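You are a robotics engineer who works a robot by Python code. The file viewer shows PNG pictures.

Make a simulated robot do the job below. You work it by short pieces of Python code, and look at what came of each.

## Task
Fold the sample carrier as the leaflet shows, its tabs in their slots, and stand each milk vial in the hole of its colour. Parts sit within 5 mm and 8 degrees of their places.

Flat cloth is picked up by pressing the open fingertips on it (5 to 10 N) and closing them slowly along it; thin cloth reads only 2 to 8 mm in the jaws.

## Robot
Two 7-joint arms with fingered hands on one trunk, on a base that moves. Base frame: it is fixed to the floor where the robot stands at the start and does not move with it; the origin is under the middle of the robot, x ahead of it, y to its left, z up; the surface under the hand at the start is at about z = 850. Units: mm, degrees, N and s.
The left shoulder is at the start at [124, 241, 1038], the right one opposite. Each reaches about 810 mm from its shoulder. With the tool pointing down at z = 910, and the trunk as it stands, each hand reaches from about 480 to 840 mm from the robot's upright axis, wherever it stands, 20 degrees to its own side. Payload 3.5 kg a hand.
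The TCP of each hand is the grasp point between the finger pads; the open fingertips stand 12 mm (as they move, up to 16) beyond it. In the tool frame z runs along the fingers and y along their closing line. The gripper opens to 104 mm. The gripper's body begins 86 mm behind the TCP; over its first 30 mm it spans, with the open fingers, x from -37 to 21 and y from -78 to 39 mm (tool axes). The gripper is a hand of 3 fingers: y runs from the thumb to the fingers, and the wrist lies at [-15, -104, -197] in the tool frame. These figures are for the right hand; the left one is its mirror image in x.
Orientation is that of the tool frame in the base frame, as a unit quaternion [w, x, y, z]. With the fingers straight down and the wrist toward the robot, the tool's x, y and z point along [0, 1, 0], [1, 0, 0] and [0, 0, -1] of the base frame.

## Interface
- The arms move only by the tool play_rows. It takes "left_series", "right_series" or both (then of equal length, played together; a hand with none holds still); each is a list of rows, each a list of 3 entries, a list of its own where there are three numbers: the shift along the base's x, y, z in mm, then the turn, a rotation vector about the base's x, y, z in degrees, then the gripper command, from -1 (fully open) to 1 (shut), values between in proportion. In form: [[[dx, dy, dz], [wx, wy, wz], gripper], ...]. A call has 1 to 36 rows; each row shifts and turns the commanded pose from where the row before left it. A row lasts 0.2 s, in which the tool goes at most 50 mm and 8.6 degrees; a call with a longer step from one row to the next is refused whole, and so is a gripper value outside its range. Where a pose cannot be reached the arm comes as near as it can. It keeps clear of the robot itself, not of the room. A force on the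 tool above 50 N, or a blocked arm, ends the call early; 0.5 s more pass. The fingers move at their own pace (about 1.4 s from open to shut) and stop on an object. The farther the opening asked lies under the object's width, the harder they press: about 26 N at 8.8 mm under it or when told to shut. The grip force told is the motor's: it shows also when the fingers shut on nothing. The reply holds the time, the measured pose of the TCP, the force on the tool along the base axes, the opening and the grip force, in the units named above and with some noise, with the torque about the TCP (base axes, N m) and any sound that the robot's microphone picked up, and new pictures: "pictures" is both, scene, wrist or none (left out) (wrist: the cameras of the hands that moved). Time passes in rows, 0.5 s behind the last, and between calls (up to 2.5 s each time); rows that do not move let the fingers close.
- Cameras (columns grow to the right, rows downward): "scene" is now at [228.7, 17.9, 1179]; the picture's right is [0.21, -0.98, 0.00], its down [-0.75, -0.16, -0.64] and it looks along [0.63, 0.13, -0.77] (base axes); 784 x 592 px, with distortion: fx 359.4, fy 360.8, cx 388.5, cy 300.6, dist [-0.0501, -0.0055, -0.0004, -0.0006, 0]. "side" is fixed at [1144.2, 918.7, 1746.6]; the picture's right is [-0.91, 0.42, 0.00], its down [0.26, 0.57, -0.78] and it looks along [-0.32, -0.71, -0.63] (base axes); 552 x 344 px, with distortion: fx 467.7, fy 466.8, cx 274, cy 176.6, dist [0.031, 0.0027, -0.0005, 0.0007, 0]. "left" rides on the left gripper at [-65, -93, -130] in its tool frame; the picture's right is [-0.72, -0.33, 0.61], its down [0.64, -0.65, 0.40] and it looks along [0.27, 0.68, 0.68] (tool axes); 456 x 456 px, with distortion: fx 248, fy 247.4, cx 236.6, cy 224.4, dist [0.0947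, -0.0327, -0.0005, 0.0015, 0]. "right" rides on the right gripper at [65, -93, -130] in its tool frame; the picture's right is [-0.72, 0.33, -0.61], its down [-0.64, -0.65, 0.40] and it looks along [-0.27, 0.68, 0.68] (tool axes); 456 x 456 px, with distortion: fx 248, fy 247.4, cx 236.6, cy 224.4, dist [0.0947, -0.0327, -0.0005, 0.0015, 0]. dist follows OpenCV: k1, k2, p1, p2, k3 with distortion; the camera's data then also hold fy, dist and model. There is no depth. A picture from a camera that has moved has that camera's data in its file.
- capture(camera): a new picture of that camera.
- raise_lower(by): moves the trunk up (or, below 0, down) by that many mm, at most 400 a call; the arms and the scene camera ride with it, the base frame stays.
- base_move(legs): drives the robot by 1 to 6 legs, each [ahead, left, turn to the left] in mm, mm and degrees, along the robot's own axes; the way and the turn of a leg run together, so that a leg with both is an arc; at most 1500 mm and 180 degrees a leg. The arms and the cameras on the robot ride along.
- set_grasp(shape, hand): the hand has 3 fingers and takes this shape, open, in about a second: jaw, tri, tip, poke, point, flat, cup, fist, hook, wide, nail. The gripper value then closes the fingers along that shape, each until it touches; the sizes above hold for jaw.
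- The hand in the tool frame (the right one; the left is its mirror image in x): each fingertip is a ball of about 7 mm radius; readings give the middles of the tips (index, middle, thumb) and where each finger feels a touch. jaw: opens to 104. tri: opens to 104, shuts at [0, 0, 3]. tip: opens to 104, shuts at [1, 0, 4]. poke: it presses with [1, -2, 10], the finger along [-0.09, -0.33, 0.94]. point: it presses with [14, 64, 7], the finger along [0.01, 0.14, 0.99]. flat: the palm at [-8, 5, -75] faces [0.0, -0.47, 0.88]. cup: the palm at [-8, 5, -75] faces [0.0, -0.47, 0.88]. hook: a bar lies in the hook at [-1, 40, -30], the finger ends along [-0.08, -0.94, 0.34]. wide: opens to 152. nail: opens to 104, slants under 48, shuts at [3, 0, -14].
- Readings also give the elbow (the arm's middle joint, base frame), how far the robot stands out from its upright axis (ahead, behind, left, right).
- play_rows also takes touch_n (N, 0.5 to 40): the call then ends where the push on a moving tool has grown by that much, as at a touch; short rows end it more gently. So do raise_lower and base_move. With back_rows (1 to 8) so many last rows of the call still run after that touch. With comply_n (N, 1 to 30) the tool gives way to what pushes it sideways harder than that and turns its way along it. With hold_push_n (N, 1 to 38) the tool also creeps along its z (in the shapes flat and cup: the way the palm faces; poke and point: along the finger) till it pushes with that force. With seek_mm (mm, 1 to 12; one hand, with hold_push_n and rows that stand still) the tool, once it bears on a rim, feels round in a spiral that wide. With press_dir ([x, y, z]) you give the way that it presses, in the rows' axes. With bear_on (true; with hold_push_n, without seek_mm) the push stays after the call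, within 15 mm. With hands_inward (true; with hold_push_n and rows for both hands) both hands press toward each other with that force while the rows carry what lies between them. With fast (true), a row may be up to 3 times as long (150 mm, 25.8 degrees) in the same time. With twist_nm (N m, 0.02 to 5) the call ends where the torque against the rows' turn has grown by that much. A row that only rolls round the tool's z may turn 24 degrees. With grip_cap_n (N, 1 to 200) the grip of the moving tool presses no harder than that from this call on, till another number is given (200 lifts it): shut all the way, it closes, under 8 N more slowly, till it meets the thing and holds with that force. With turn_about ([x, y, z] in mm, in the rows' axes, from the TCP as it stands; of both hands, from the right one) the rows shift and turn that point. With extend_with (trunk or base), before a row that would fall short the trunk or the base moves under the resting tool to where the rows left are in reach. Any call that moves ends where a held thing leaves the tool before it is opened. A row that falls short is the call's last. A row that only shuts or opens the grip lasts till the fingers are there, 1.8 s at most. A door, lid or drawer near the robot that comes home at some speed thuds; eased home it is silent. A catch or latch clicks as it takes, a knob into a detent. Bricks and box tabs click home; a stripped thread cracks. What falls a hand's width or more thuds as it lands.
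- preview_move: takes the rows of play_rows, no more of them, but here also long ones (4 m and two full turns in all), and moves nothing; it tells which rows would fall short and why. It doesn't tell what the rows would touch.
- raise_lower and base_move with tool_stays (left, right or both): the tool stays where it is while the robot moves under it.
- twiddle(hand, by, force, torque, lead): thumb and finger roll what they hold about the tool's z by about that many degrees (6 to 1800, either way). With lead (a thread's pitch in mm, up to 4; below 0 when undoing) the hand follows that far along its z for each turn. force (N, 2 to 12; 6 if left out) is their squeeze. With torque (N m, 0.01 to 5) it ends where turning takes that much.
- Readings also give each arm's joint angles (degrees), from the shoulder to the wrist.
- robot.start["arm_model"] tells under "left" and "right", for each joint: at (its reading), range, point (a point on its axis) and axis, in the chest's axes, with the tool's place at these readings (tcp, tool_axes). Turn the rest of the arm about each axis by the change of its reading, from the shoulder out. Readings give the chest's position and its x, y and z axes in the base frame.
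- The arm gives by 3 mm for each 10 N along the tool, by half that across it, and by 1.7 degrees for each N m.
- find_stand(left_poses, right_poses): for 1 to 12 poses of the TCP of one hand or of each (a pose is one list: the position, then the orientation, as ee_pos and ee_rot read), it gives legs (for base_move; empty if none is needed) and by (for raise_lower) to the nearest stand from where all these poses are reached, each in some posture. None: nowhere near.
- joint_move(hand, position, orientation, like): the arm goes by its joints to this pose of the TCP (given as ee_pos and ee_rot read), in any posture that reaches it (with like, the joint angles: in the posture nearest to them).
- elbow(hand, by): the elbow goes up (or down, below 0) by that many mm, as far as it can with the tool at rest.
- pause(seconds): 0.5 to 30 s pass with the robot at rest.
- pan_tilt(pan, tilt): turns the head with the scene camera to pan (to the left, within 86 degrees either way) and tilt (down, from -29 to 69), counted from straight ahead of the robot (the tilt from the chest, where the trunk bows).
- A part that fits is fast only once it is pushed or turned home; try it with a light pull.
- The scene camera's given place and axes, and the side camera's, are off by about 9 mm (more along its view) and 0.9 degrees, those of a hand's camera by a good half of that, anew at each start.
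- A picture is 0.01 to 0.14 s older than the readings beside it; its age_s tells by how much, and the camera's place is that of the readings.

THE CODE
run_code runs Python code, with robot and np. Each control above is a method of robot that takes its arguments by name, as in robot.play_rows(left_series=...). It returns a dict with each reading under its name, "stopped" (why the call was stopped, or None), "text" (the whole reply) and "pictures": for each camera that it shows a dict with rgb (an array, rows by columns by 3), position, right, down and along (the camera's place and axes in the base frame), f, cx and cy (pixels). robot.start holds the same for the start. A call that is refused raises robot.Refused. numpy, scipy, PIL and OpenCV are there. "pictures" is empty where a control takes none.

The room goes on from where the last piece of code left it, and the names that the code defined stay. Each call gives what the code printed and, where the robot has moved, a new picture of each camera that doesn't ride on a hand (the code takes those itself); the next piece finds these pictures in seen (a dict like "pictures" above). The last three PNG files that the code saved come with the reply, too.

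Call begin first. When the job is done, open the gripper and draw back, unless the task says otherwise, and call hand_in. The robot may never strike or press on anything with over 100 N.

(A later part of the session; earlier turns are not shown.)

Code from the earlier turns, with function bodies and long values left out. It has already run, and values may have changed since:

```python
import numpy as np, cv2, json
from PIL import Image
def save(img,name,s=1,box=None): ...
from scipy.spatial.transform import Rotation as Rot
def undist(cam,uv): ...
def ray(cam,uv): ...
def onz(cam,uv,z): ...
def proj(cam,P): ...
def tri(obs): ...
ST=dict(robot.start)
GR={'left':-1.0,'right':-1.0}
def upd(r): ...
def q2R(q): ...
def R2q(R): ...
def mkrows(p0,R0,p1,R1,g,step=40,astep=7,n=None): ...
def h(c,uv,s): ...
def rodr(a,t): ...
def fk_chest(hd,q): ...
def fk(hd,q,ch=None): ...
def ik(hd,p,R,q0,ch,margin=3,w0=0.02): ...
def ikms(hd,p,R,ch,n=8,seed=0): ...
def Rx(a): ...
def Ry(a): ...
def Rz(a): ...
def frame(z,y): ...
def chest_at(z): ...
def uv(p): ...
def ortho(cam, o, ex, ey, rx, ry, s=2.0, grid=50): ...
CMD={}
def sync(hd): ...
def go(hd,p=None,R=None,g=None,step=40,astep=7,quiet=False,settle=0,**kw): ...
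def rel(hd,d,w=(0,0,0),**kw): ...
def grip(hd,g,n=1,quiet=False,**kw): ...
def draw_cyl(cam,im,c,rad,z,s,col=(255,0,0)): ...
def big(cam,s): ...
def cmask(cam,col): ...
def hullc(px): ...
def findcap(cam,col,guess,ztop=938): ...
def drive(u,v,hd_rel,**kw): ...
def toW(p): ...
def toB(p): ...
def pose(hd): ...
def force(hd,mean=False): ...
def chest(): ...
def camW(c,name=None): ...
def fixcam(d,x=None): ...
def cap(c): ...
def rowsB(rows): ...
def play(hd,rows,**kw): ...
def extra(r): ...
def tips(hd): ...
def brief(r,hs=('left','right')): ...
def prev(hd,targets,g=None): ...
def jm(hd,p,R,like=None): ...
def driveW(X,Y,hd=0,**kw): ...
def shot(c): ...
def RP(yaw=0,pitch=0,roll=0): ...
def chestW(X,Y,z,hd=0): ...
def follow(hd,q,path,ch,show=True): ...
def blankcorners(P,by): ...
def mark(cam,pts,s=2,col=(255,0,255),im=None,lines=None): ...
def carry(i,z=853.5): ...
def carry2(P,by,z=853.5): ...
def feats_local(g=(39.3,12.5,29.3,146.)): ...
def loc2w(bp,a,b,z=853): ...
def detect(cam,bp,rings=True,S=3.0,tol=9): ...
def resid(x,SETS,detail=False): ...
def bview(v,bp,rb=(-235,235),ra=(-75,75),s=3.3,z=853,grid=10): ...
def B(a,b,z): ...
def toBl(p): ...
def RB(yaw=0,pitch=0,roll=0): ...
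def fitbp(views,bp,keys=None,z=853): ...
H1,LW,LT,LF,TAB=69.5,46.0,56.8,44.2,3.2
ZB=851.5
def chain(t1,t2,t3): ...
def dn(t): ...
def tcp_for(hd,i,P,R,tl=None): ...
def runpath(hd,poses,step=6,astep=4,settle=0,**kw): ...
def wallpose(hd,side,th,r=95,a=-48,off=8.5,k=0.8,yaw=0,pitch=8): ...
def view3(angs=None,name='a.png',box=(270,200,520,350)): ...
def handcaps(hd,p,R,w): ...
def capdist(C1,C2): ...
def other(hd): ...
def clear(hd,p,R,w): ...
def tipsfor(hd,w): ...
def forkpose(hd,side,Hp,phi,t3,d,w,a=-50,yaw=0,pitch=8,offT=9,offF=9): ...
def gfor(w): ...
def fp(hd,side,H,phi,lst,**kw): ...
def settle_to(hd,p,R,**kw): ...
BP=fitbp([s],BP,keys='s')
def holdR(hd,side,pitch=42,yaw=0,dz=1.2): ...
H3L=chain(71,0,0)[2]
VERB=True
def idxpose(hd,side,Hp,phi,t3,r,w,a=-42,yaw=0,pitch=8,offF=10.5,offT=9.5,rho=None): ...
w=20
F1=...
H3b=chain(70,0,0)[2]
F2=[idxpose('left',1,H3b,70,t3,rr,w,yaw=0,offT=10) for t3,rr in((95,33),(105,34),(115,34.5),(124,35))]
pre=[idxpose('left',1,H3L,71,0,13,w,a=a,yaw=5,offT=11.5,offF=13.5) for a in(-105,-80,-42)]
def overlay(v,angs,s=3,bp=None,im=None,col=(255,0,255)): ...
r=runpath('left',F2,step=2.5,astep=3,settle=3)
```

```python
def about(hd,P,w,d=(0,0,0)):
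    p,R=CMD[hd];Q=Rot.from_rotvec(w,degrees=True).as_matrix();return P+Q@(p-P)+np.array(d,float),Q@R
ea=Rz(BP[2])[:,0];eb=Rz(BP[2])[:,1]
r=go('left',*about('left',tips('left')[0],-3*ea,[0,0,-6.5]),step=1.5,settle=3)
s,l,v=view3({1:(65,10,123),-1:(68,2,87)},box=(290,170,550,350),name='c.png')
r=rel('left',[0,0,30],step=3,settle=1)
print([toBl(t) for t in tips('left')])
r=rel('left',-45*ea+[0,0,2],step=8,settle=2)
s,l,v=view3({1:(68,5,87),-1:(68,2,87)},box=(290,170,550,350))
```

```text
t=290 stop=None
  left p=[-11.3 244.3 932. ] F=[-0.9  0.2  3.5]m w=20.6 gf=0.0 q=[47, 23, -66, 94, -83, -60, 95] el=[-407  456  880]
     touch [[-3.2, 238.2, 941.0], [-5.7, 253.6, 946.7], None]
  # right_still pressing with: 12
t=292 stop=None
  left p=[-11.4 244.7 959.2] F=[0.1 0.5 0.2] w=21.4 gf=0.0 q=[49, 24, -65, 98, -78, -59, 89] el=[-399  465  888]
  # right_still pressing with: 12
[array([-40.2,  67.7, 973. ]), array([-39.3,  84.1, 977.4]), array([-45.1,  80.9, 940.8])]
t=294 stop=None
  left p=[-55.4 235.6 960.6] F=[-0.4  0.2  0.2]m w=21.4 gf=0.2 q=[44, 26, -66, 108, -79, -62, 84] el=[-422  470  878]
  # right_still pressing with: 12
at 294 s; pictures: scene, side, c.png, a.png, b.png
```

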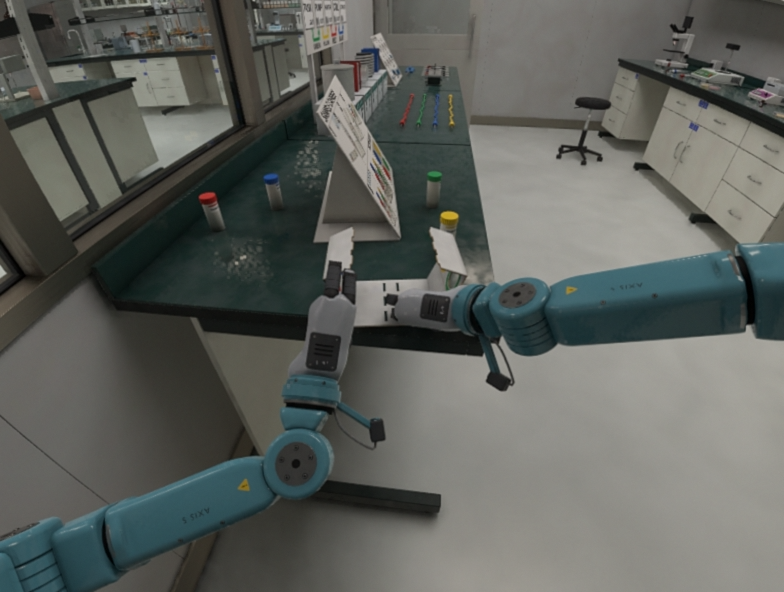

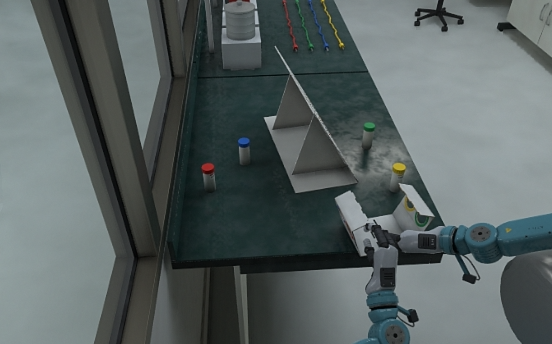

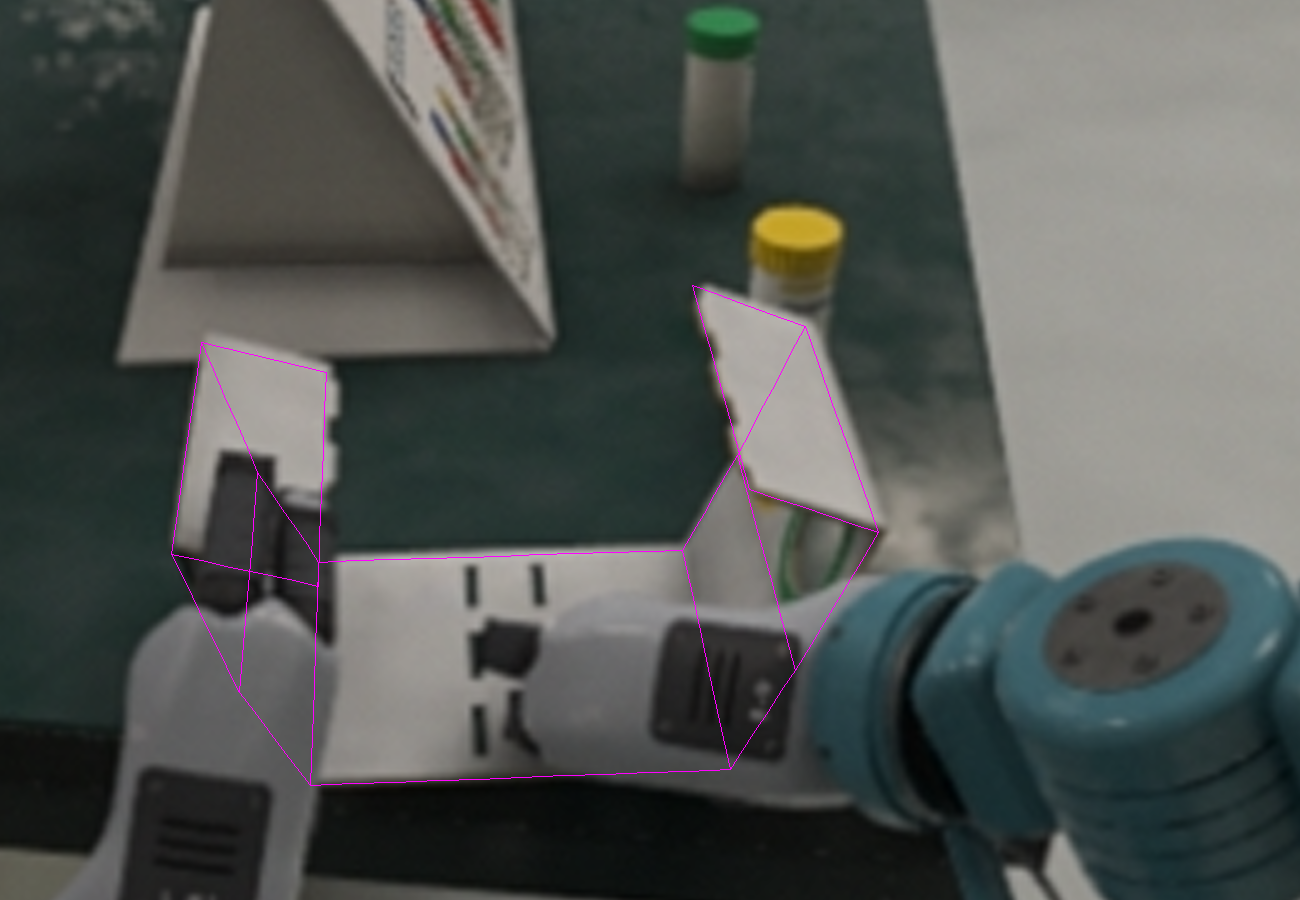

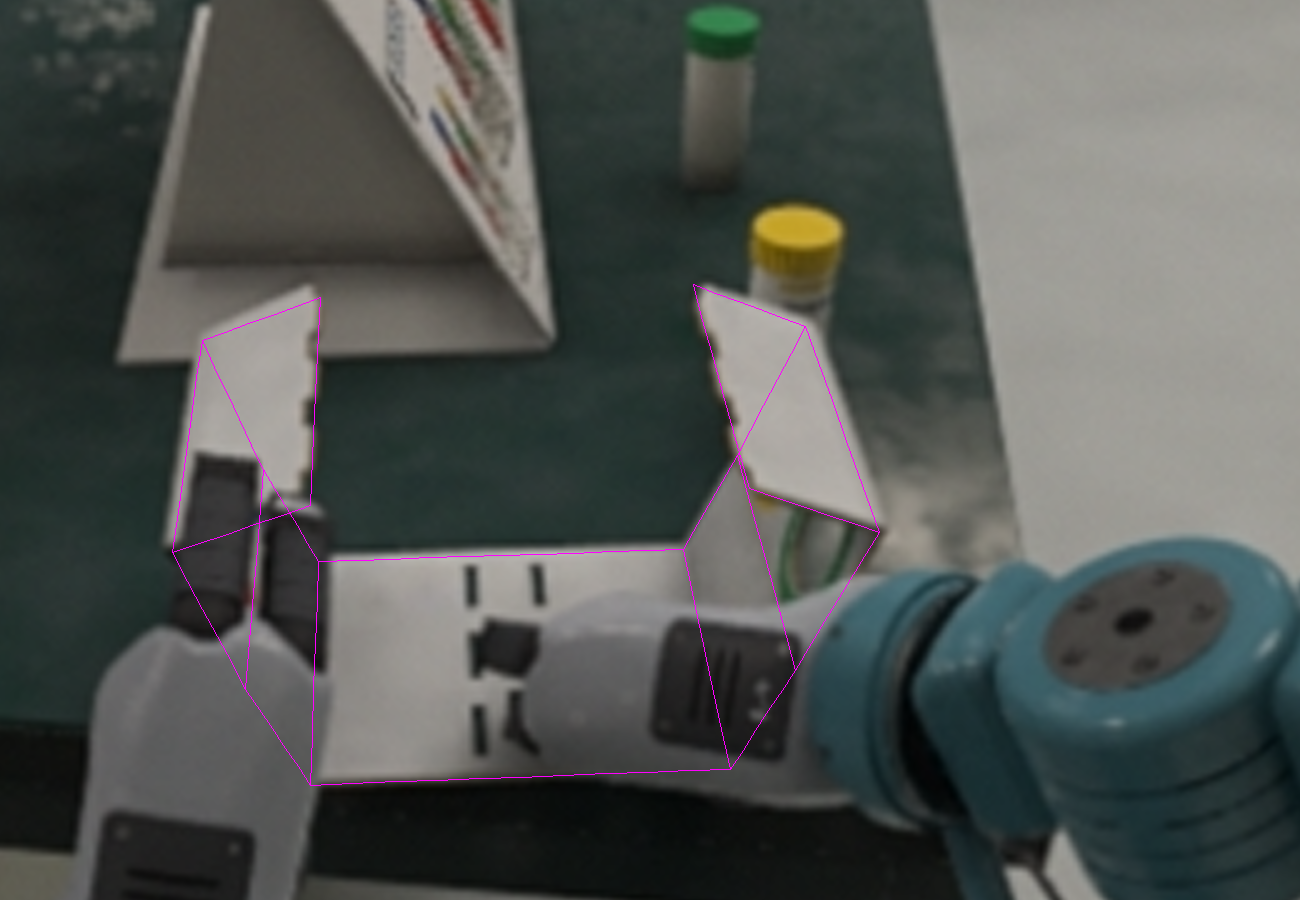

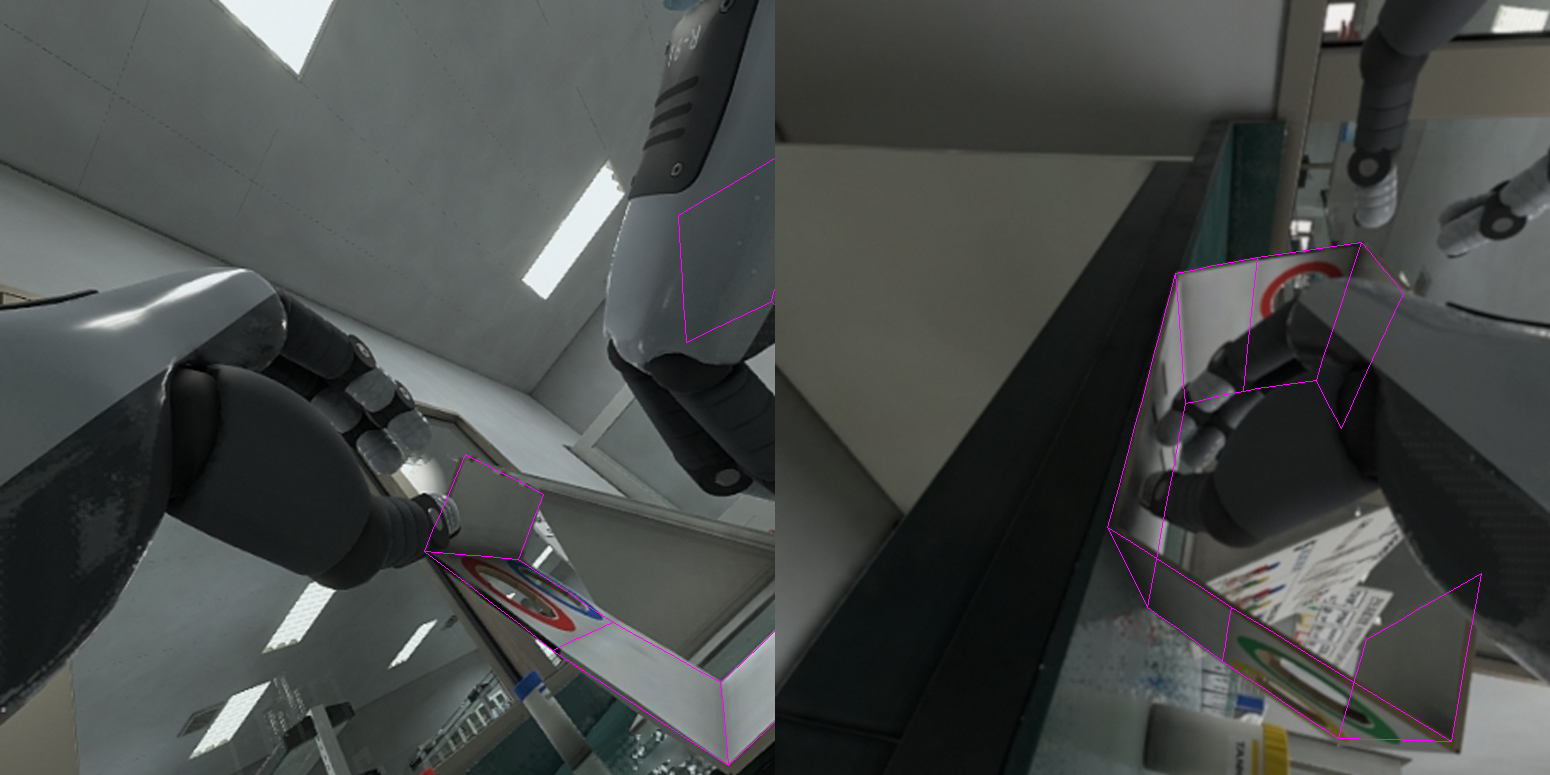

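```python
for z in(885,900,915): print(z,toBl(onz(s,(384,298),z)),toBl(onz(s,(389,313),z)))
p,R=pose('right')
print([toBl(c[1]).round() for c in handcaps('right',p,R,15)[:7]])
H2L=chain(68,0,0)[1];print(H2L)
w=34
A1=[idxpose('left',1,H2L,68,t2,rr,w,a=-47,yaw=yw,pitch=4,offT=9) for t2,rr,yw in((5,38,3),(20,40,3),(35,41,2),(50,43,2),(65,45,0),(80,47,0),(92,48,0),(100,48.5,0))]
pre=[idxpose('left',1,H2L,68,5,33,w,a=a,yaw=3,pitch=4,offT=12.5,offF=14) for a in(-105,-80,-47)]
t=prev('left',pre+A1)
for t2 in(20,35,50,65,80,92,100,104):
    c=chain(68,t2,85);print(t2,c[2],c[3]+TAB*dn(68+t2+85)[0])
```

```text
885 [-30.2  14.6 885. ] [-67.1   8.3 885. ]
900 [-48.   15.3 900. ] [-83.4   9.2 900. ]
915 [-65.8  15.9 915. ] [-99.7  10.1 915. ]
[array([-60., -58., 873.]), array([-85., -76., 890.]), array([-120.,  -85.,  917.]), array([-71.,   0., 889.]), array([-111.,   -9.,  919.]), array([-58.,  -4., 903.]), array([-96., -14., 936.])]
[ 86.7 894.2]
t3 5 rho -48 thumb d 7 off 9 a -52 toflap 10 mid(29,25) (33.6, 10, 7)
t3 20 rho -36 thumb d 7 off 9 a -52 toflap 11 mid(31,25) (45.0, 2, 4)
t3 35 rho -22 thumb d 9 off 9 a -52 toflap 12 mid(32,25) (48.9, 2, 4)
t3 50 rho -8 thumb d 10 off 9 a -51 toflap 13 mid(33,24) (53.4, 2, 4)
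t3 65 rho 5 thumb d 12 off 9 a -51 toflap 15 mid(35,24) (51.9, 7, 7)
t3 80 rho 18 thumb d 15 off 9 a -51 toflap 16 mid(36,24) (39.7, 4, 4)
t3 92 rho 24 thumb d 20 off 9 a -51 toflap 20 mid(36,23) (29.2, 4, 6)
t3 100 rho 27 thumb d 25 off 9 a -51 toflap 23 mid(35,21) (23.7, 4, 4)
t3 5 rho -58 thumb d 9 off 13 a -110 toflap 13 mid(22,27) (57.4, 10, 10)
t3 5 rho -58 thumb d 9 off 13 a -85 toflap 13 mid(22,27) (48.6, 10, 10)
t3 5 rho -58 thumb d 9 off 13 a -52 toflap 13 mid(22,27) (25.7, 10, 7)
every row is in reach
20 [ 88.7 950.9] [ 41.7 956.7]
35 [ 74.  949.5] [ 27.  942.9]
50 [ 60.1 944.3] [ 16.4 925.8]
65 [ 48.  935.7] [ 10.6 906.5]
80 [ 38.6 924.2] [ 10.  886.4]
92 [ 33.4 913.6] [ 13.3 870.6]
100 [ 31.2 906. ] [ 17.3 860.6]
104 [ 30.5 902.1] [ 19.8 855.9]
at 294 s; pictures: scene, side
```

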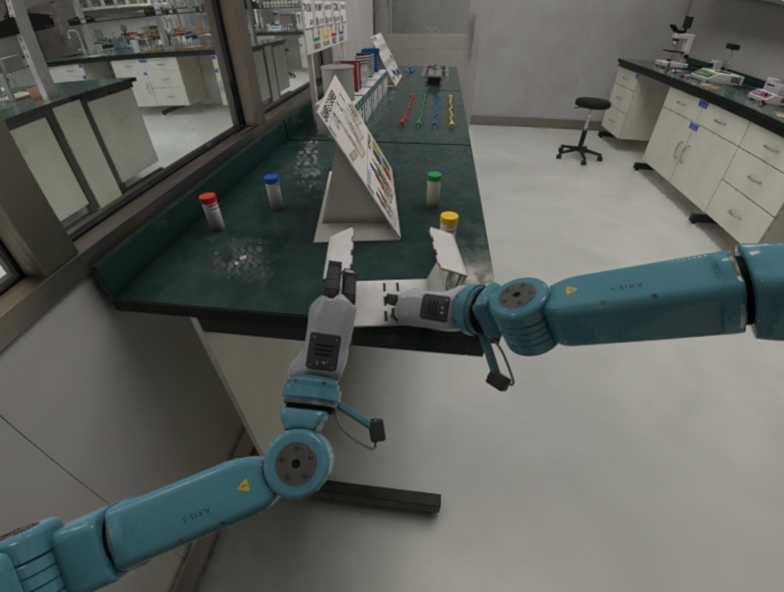

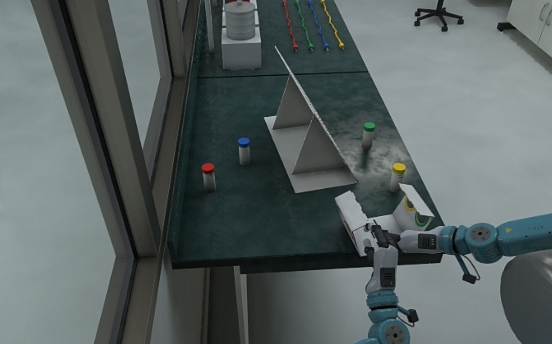

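```python
def release(hd,up=12):
    sync(hd);r=rel(hd,[0,0,up],step=4,settle=3,quiet=True);sync(hd);return r
r=release('right',12)
r=grip('right',gfor(7))
tl=np.array(ST['right_fingertips']);print(tl)
RH2=holdR('right',-1,pitch=40,dz=1.6)
r=settle_to('right',B(-46,-46,872),RH2,step=8)
r=go('right',B(-46,-46,858),RH2,step=1.5,touch_n=4)
r=grip('right',GR['right'],n=8,hold_push_n=12,press_dir=[0,0,-1],bear_on=True)
print([toBl(t) for t in tips('right')])
r=go('left',B(-110,85,930),RB(-3,4,-20),g=gfor(34))
r=settle_to('left',*pre[0])
s,l,v=view3({1:(68,5,85),-1:(68,2,87)},box=(290,170,550,350))
BPn=fitbp([s],BP,keys='s')
```

```text
t=296 stop=None
  right p=[ 12.  134.6 870.4] F=[-0.  -0.1  0.1]m w=7.0 gf=0.1 q=[109, 28, -123, 97, -2, -19, 52] el=[-218 -222 1132]
[[ 5.6  6.   1.7]
 [-9.7  7.8  3.3]
 [-0.9 -3.5  0.9]]
roll 62.5
t=298 stop=None
  right p=[ 10.5 123.6 872. ] F=[ 0.1 -0.2 -0.1]m w=5.8 gf=0.0 q=[97, 35, -110, 102, -11, -31, 58] el=[-226 -248 1080]
t=300 stop=stopped in row 7 (right hand): the force on the tool changed by as much as was asked; the commanded pose now lies on the row's line, as far along as the tool got
  right p=[ 10.3 124.8 867.5] F=[ 1.  -0.3  2.6] w=7.2 gf=0.1 q=[96, 34, -110, 101, -12, -31, 58] el=[-226 -247 1076]
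     touch [None, None, [16.8, 114.4, 853.5]]
t=302 stop=None
  right p=[ 10.8 125.9 866.3] F=[-1.6 -1.3 10.5]m w=6.5 gf=0.1 q=[95, 34, -109, 101, -13, -31, 58] el=[-228 -245 1071]
     touch [None, None, [17.8, 116.1, 853.9]]
  # right_still pressing with: 12
[array([-42.2, -31.4, 864.1]), array([-33.5, -39.5, 874.9]), array([-45.8, -52.7, 861.3])]
t=303 stop=None
  left p=[-73.7 240.1 930.5] F=[ 0.  -0.1  0.1] w=34.7 gf=0.0 q=[36, 16, -64, 96, -92, -77, 117] el=[-439  418  846]
  # right_still pressing with: 12
t=306 stop=None
  left p=[-77.8 247.1 905.6] F=[ 0.2 -0.4  0. ]m w=34.7 gf=0.0 q=[32, 4, -58, 92, -86, -88, 142] el=[-448  354  837]
  # right_still pressing with: 12
n [4] bp [ 48.7 177.8  10.1] res 0.2
at 306 s; pictures: scene, side, a.png, b.png
```

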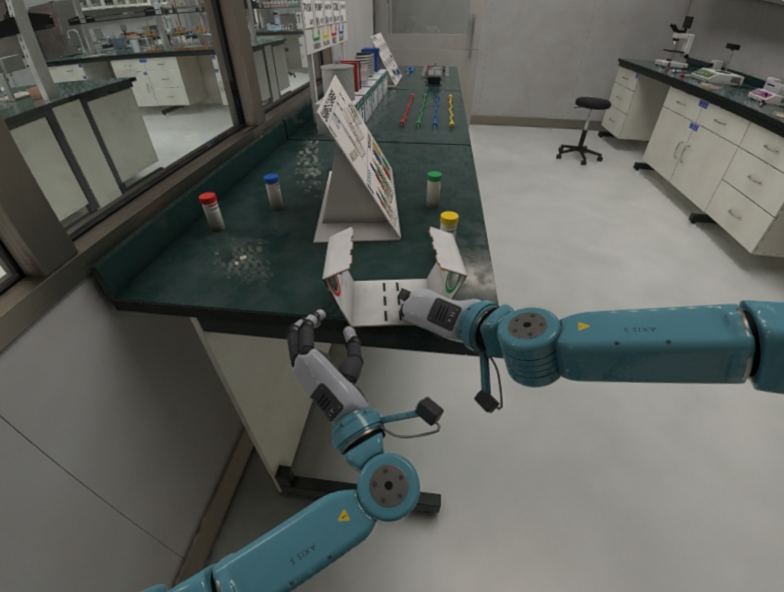

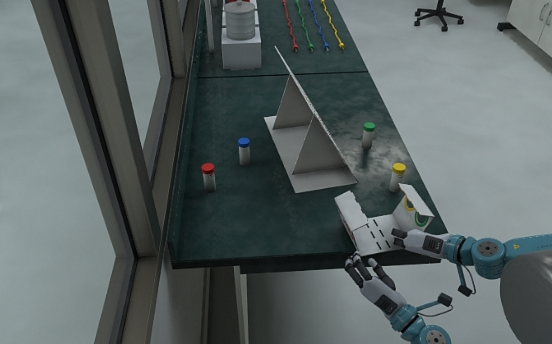

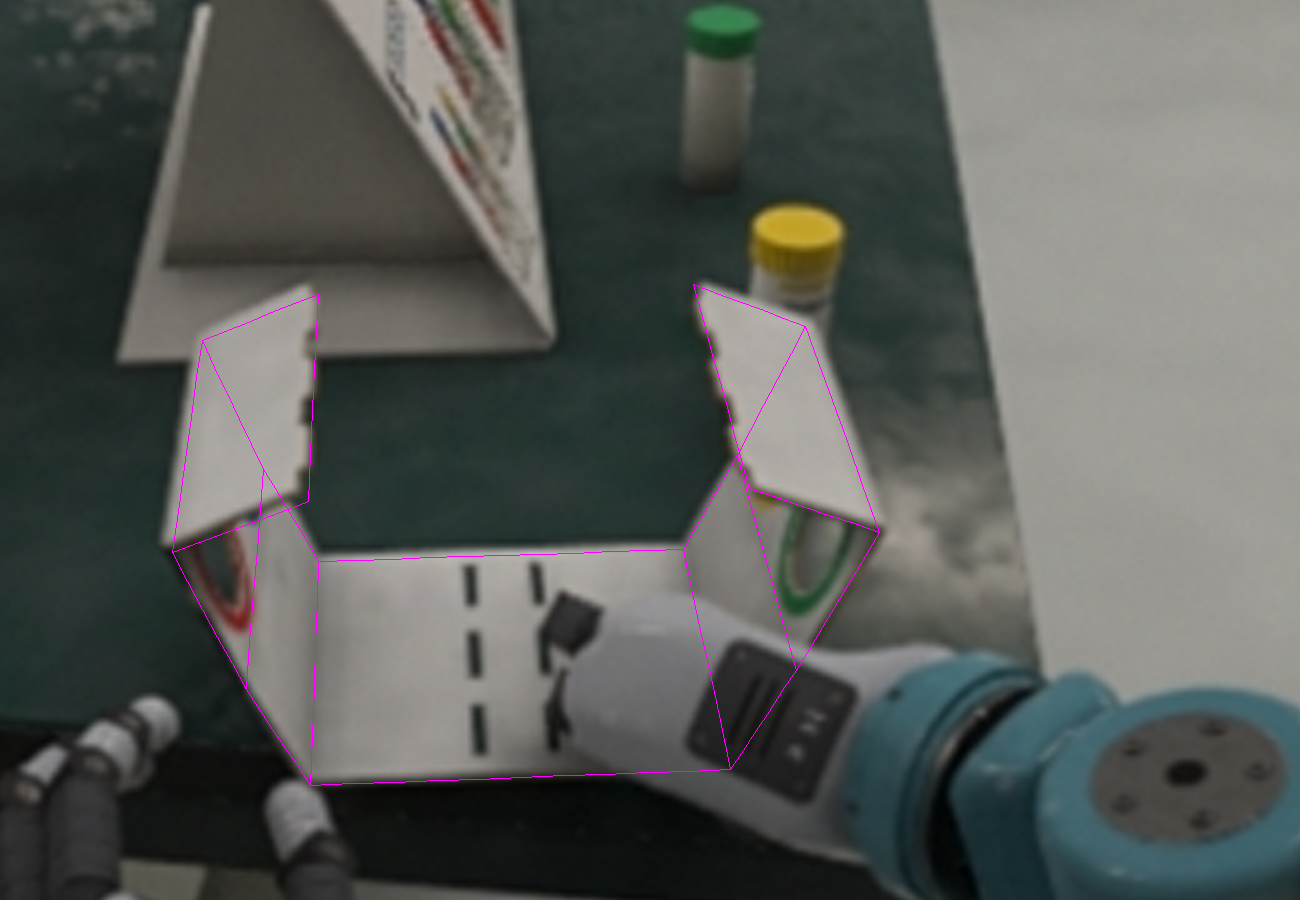

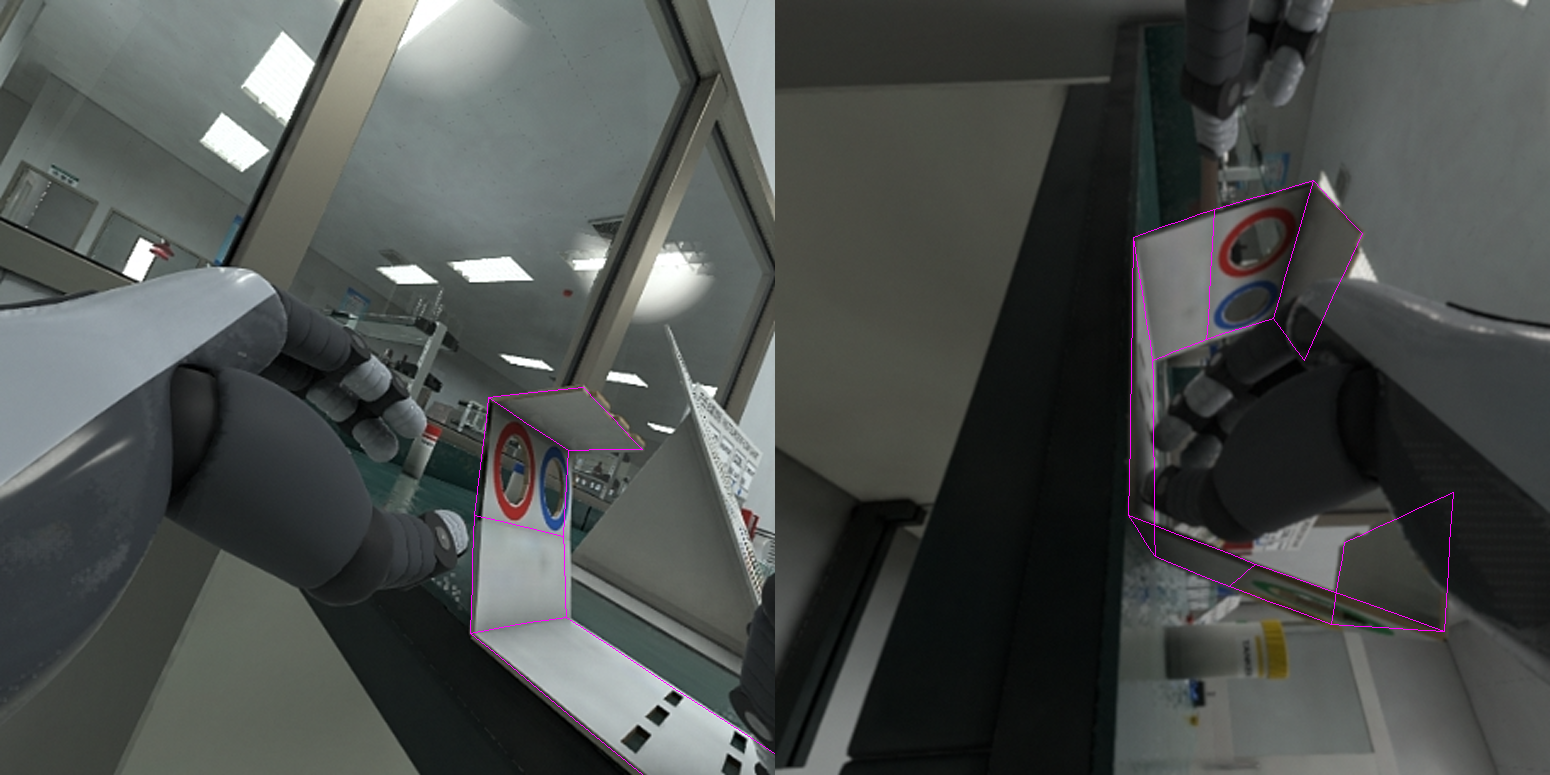

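```python
r=release('right',8)
RH2=RB(0,40,-78)
r=settle_to('right',B(-46,-46,871),RH2,step=8)
r=go('right',B(-46,-46,858),RH2,step=1.5,touch_n=4)
r=grip('right',GR['right'],n=8,hold_push_n=12,press_dir=[0,0,-1],bear_on=True)
s=cap('scene');BP=fitbp([s],BP,keys='s')
VERB=False
A1=[idxpose('left',1,H2L,68,t2,rr,w,a=-47,yaw=yw,pitch=4,offT=9) for t2,rr,yw in((5,38,3),(20,40,3),(35,41,2),(50,43,2),(65,45,0),(80,47,0),(92,48,0),(100,48.5,0))]
pre=[idxpose('left',1,H2L,68,5,33,w,a=a,yaw=3,pitch=4,offT=12.5,offF=14) for a in(-105,-80,-47)]
r=go('left',*pre[2],step=10)
r=runpath('left',A1[:5],step=3,astep=3.5,settle=3);brief(r)
print([toBl(t) for t in tips('left')])
s,l,v=view3({1:(68,65,85),-1:(68,2,87)},box=(290,170,550,350))
```

```text
t=310 stop=None
  right p=[ 10.2 125.1 870.6] F=[ 0.   0.  -0.1]m w=8.1 gf=0.0 q=[108, 31, -121, 99, -3, -21, 48] el=[-220 -233 1123]
t=312 stop=stopped in row 7 (right hand): the force on the tool changed by as much as was asked; the commanded pose now lies on the row's line, as far along as the tool got
  right p=[ 10.2 124.7 866.9] F=[0.5 0.2 3.4] w=8.6 gf=0.0 q=[106, 31, -120, 99, -4, -21, 48] el=[-219 -233 1119]
     touch [[12.8, 137.9, 853.6], None, None]
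t=314 stop=None
  right p=[ 10.  125.9 864.7] F=[-0.5  0.1 10.5]m w=4.6 gf=0.0 q=[105, 32, -119, 98, -5, -21, 48] el=[-220 -237 1114]
     touch [[12.3, 138.7, 851.4], None, None]
  # right_still pressing with: 12
n [4] bp [ 47.5 176.5  10.5] res 0.2
t=316 stop=None
  left p=[-21.3 256.6 905.6] F=[-0.9  0.7  0. ] w=34.7 gf=0.0 q=[39, 1, -54, 80, -83, -83, 147] el=[-413  345  851]
  # right_still pressing with: 12
t=320 stop=None
  left p=[-17.7 235.2 911.7] F=[ 1.2 -4.  -0.2]m w=32.8 gf=0.0 q=[44, 17, -66, 85, -92, -67, 107] el=[-407  425  870]
     touch [[-9.3, 223.6, 931.6], None, [-17.0, 243.8, 880.7]]
  right p=[  9.3 125.5 866.1] F=[-0.3  0.3 12.2]m w=7.8 gf=0.0 q=[105, 32, -119, 99, -5, -21, 48] el=[-221 -238 1112]
     touch [[11.8, 140.1, 853.3], None, None]
  # right_still pressing with: 12
[array([-47.8,  61.8, 934.8]), array([-47.7,  78.3, 935.9]), array([-53.1,  71.5, 887.2])]
at 320 s; pictures: scene, side, a.png, b.png
```

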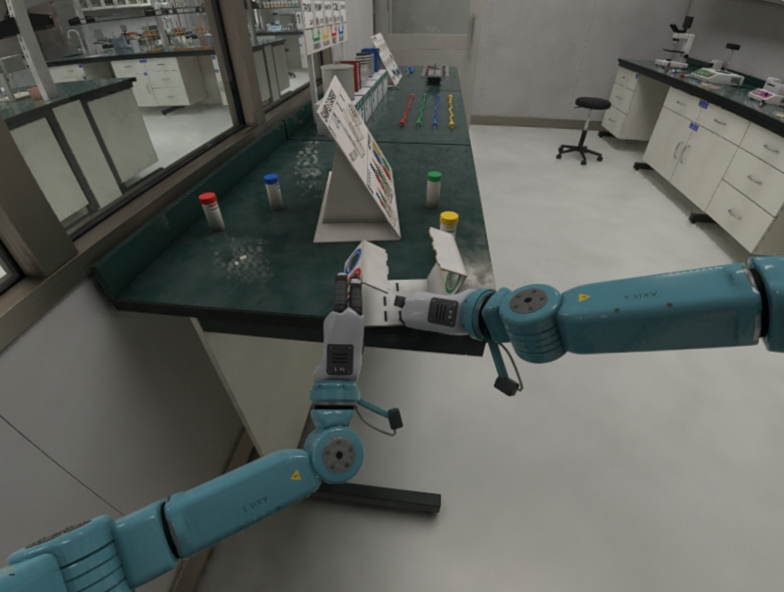

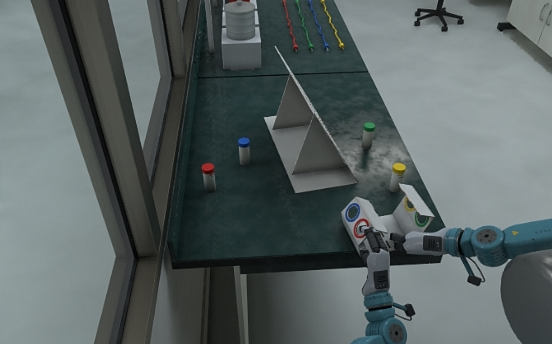

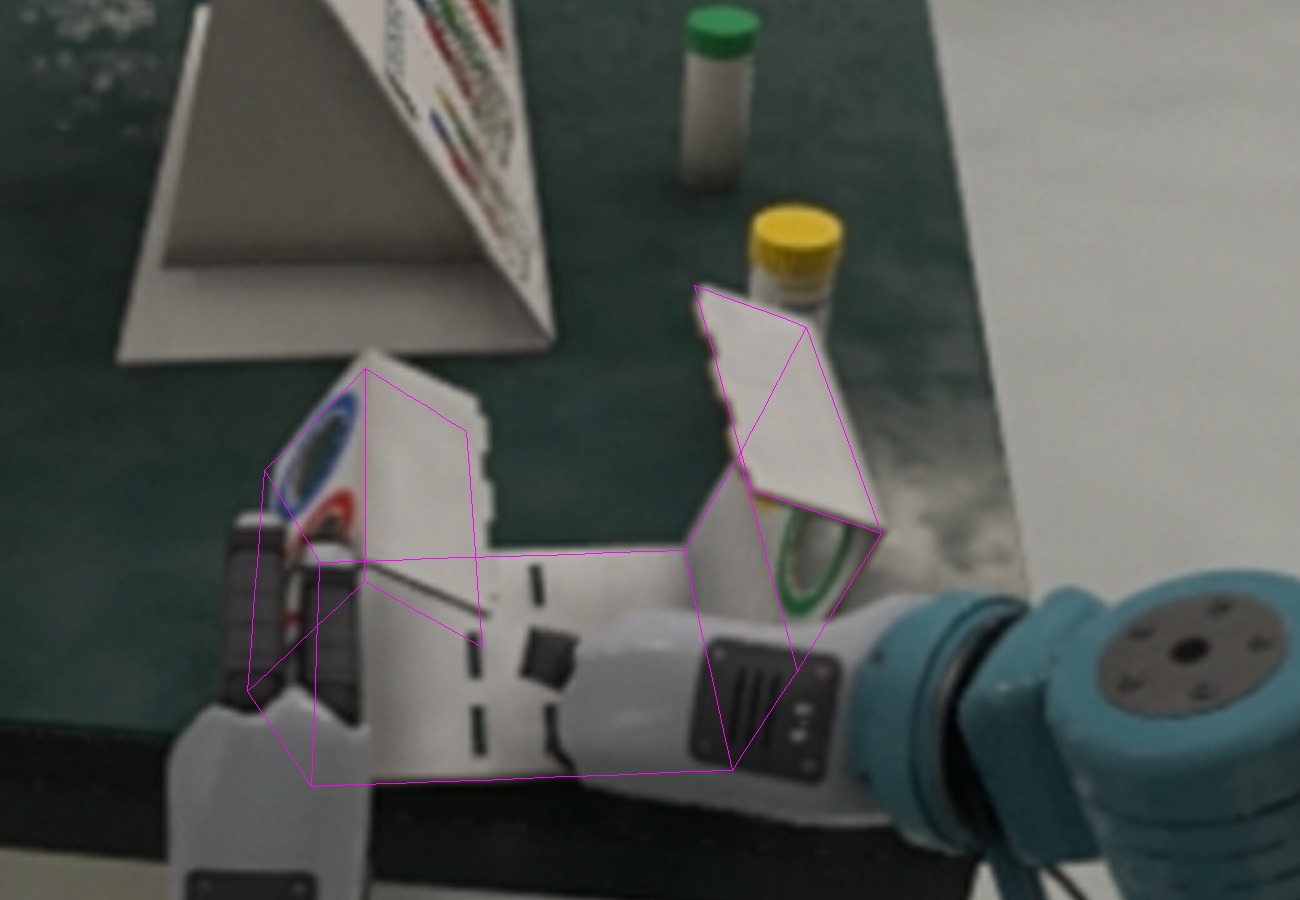

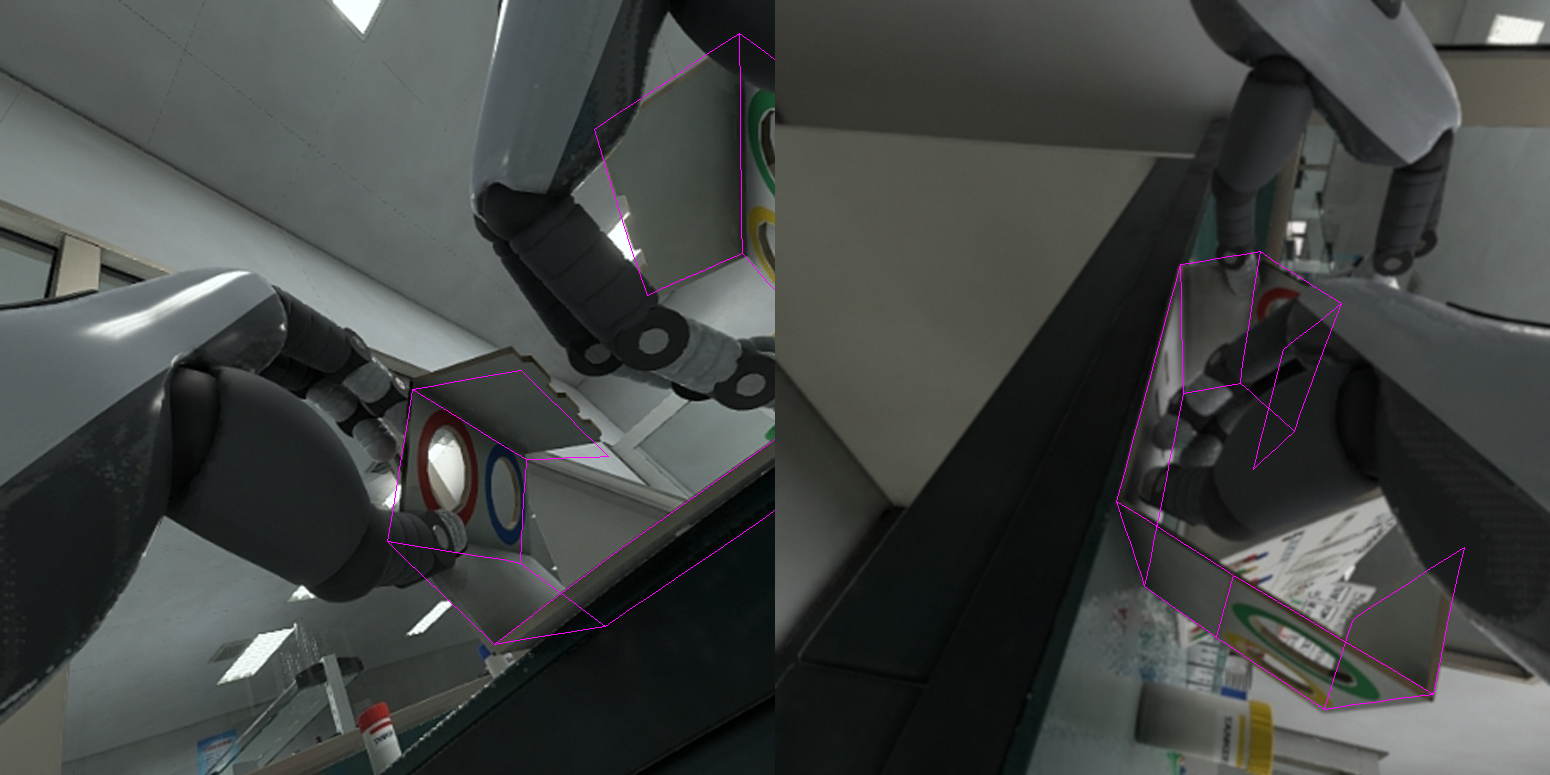

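```python
r=runpath('left',A1[5:7],step=2.5,astep=3,settle=3);brief(r)
print([toBl(t) for t in tips('left')])
s,l,v=view3({1:(72,84,85),-1:(68,2,87)},box=(290,170,550,350))
```

```text
t=323 stop=None
  left p=[-15.4 224.2 904.7] F=[ 0.6 -2.2  3.5]m w=34.7 gf=0.1 q=[46, 21, -69, 88, -91, -57, 92] el=[-406  448  880]
     touch [[-7.1, 207.5, 920.0], None, [-21.4, 242.2, 876.4]]
  right p=[  9.5 125.8 866.3] F=[ 0.3  0.9 13.2]m w=8.2 gf=0.1 q=[105, 32, -119, 99, -5, -21, 48] el=[-221 -238 1112]
     touch [[10.8, 139.9, 853.6], None, None]
  # right_still pressing with: 12
[array([-47.7,  43.2, 923.8]), array([-47.4,  58.3, 930.4]), array([-52. ,  69.2, 880.7])]
at 323 s; pictures: scene, side, a.png, b.png
```

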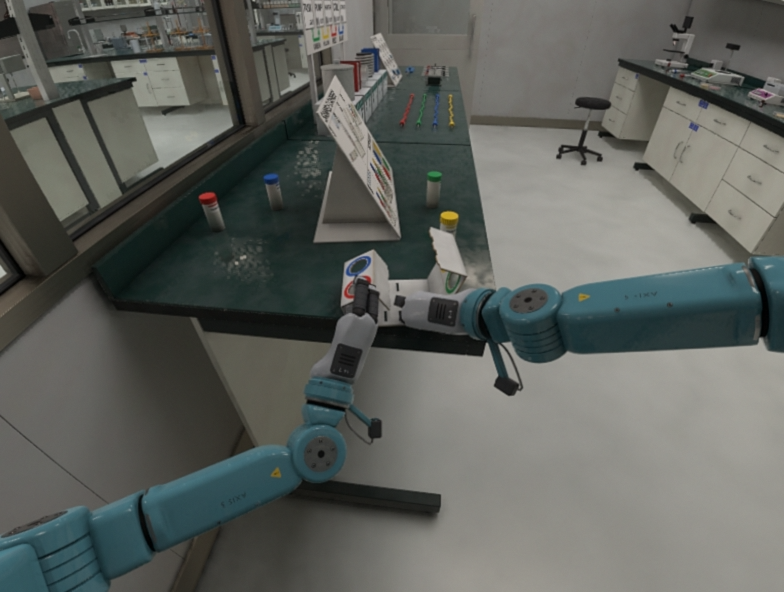

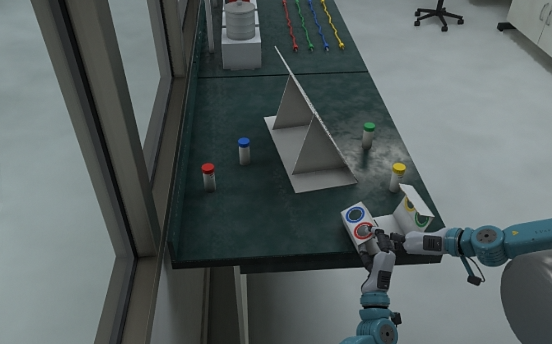

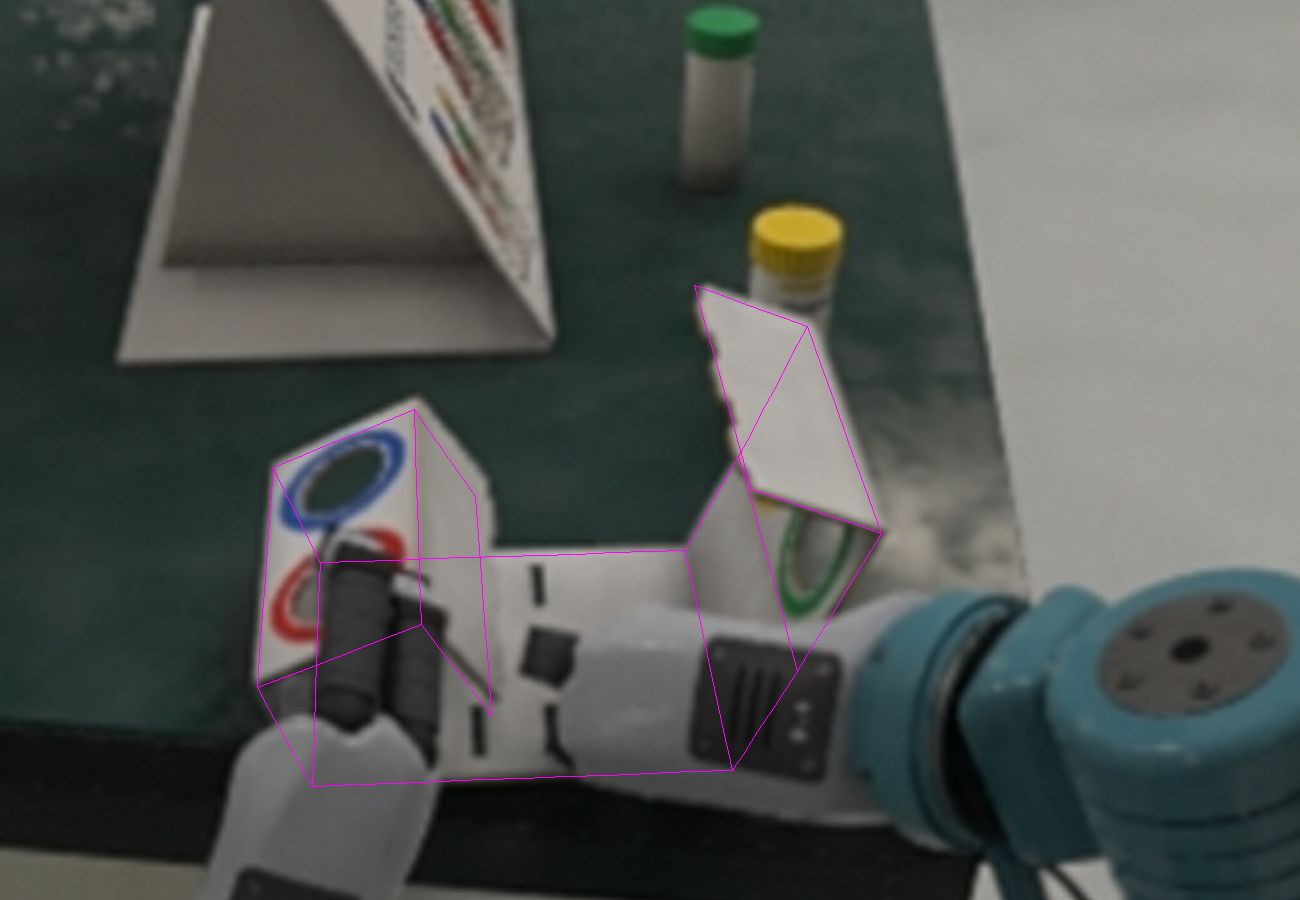

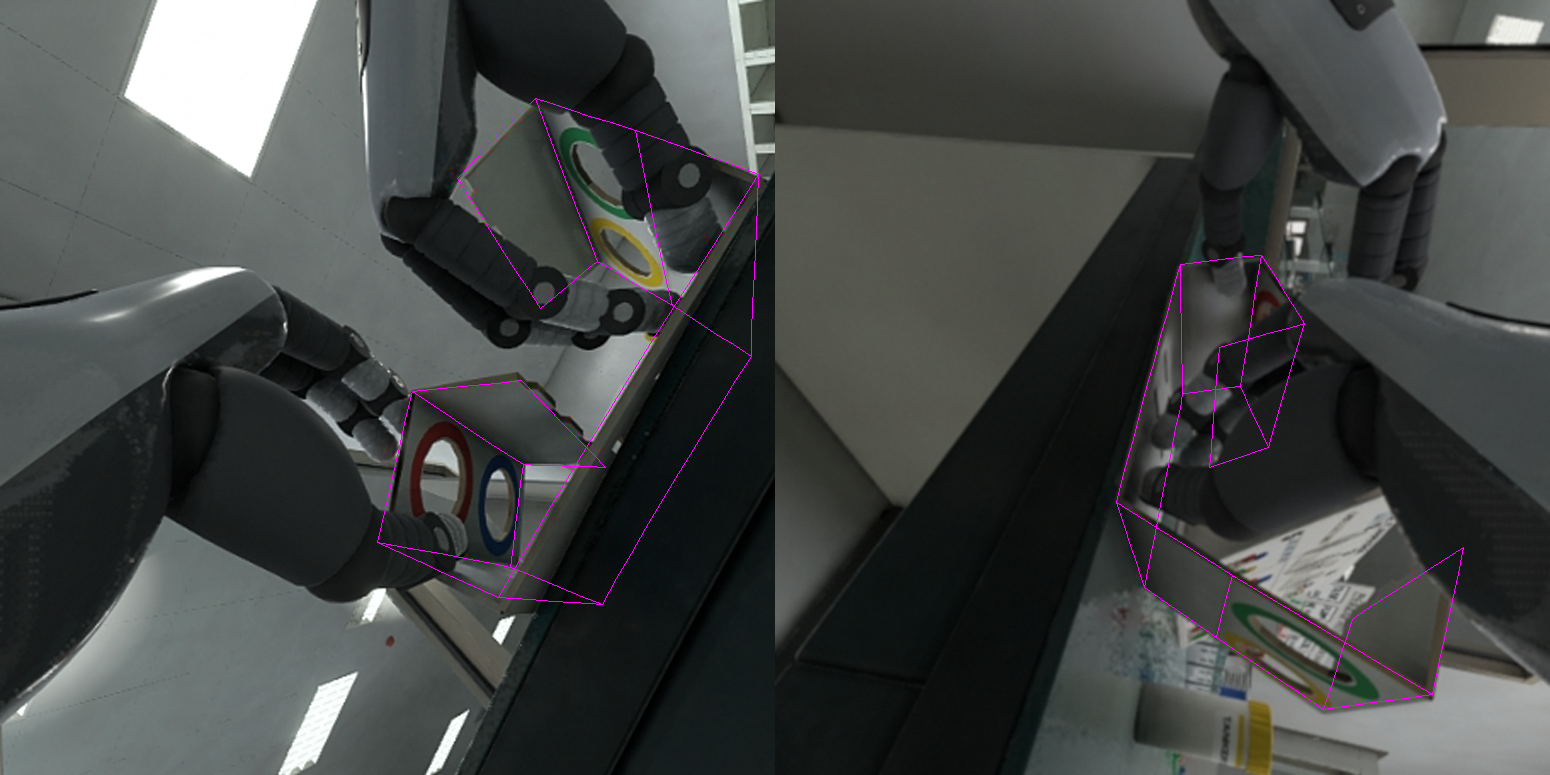

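```python
VERB=True
A2=[idxpose('left',1,H2L,68,t2,rr,w,a=-47,yaw=yw,pitch=pt,offT=8.5) for t2,rr,yw,pt in((100,49,3,6),(105,49.5,5,8),(109,50,6,9))]
r=runpath('left',A2[:2],step=2,astep=2,settle=3);brief(r)
print([toBl(t) for t in tips('left')])
def zoom(v,P,half=45,s=8,angs=None,marks=None):
    c=proj(v,P)[0];im=big(v,s) if angs is None else overlay(v,angs,s)
    if marks is not None: im=mark(v,marks,s,(0,255,255),im)
    x,y=int(c[0]*s),int(c[1]*s);H=half*s
    im=cv2.copyMakeBorder(im,H,H,H,H,cv2.BORDER_CONSTANT);return im[y:y+2*H,x:x+2*H]
s,l,v=view3({1:(72,97,84),-1:(68,2,87)},box=(290,170,550,350))
Image.fromarray(np.hstack([zoom(s,B(-30,15,860),half=22,s=16),zoom(l,B(-50,15,860),half=44,s=8)])).save('c.png')
```

```text
t3 100 rho 28 thumb d 24 off 9 a -51 toflap 22 mid(36,22) (34.0, 4, 6)
t3 105 rho 30 thumb d 28 off 8 a -51 toflap 25 mid(36,21) (32.5, 4, 6)
t3 109 rho 30 thumb d 31 off 9 a -51 toflap 27 mid(36,20) (31.2, 4, 6)
t=325 stop=None
  left p=[-14.  219.6 897. ] F=[ 0.  -3.2  3.3]m w=34.5 gf=0.1 q=[49, 26, -71, 92, -86, -49, 90] el=[-410  467  892]
     touch [[-6.5, 201.0, 909.3], None, [-21.5, 240.1, 870.8]]
  right p=[ 10.1 125.6 865.3] F=[ 0.1  1.4 12.2]m w=8.2 gf=0.0 q=[105, 32, -119, 98, -5, -21, 48] el=[-221 -238 1112]
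     touch [[11.8, 138.8, 851.2], None, None]
  # right_still pressing with: 12
[array([-47.7,  36.2, 914.2]), array([-45.4,  50.5, 922.1]), array([-51.7,  65.4, 874.8])]
at 325 s; pictures: scene, side, a.png, b.png, c.png
```

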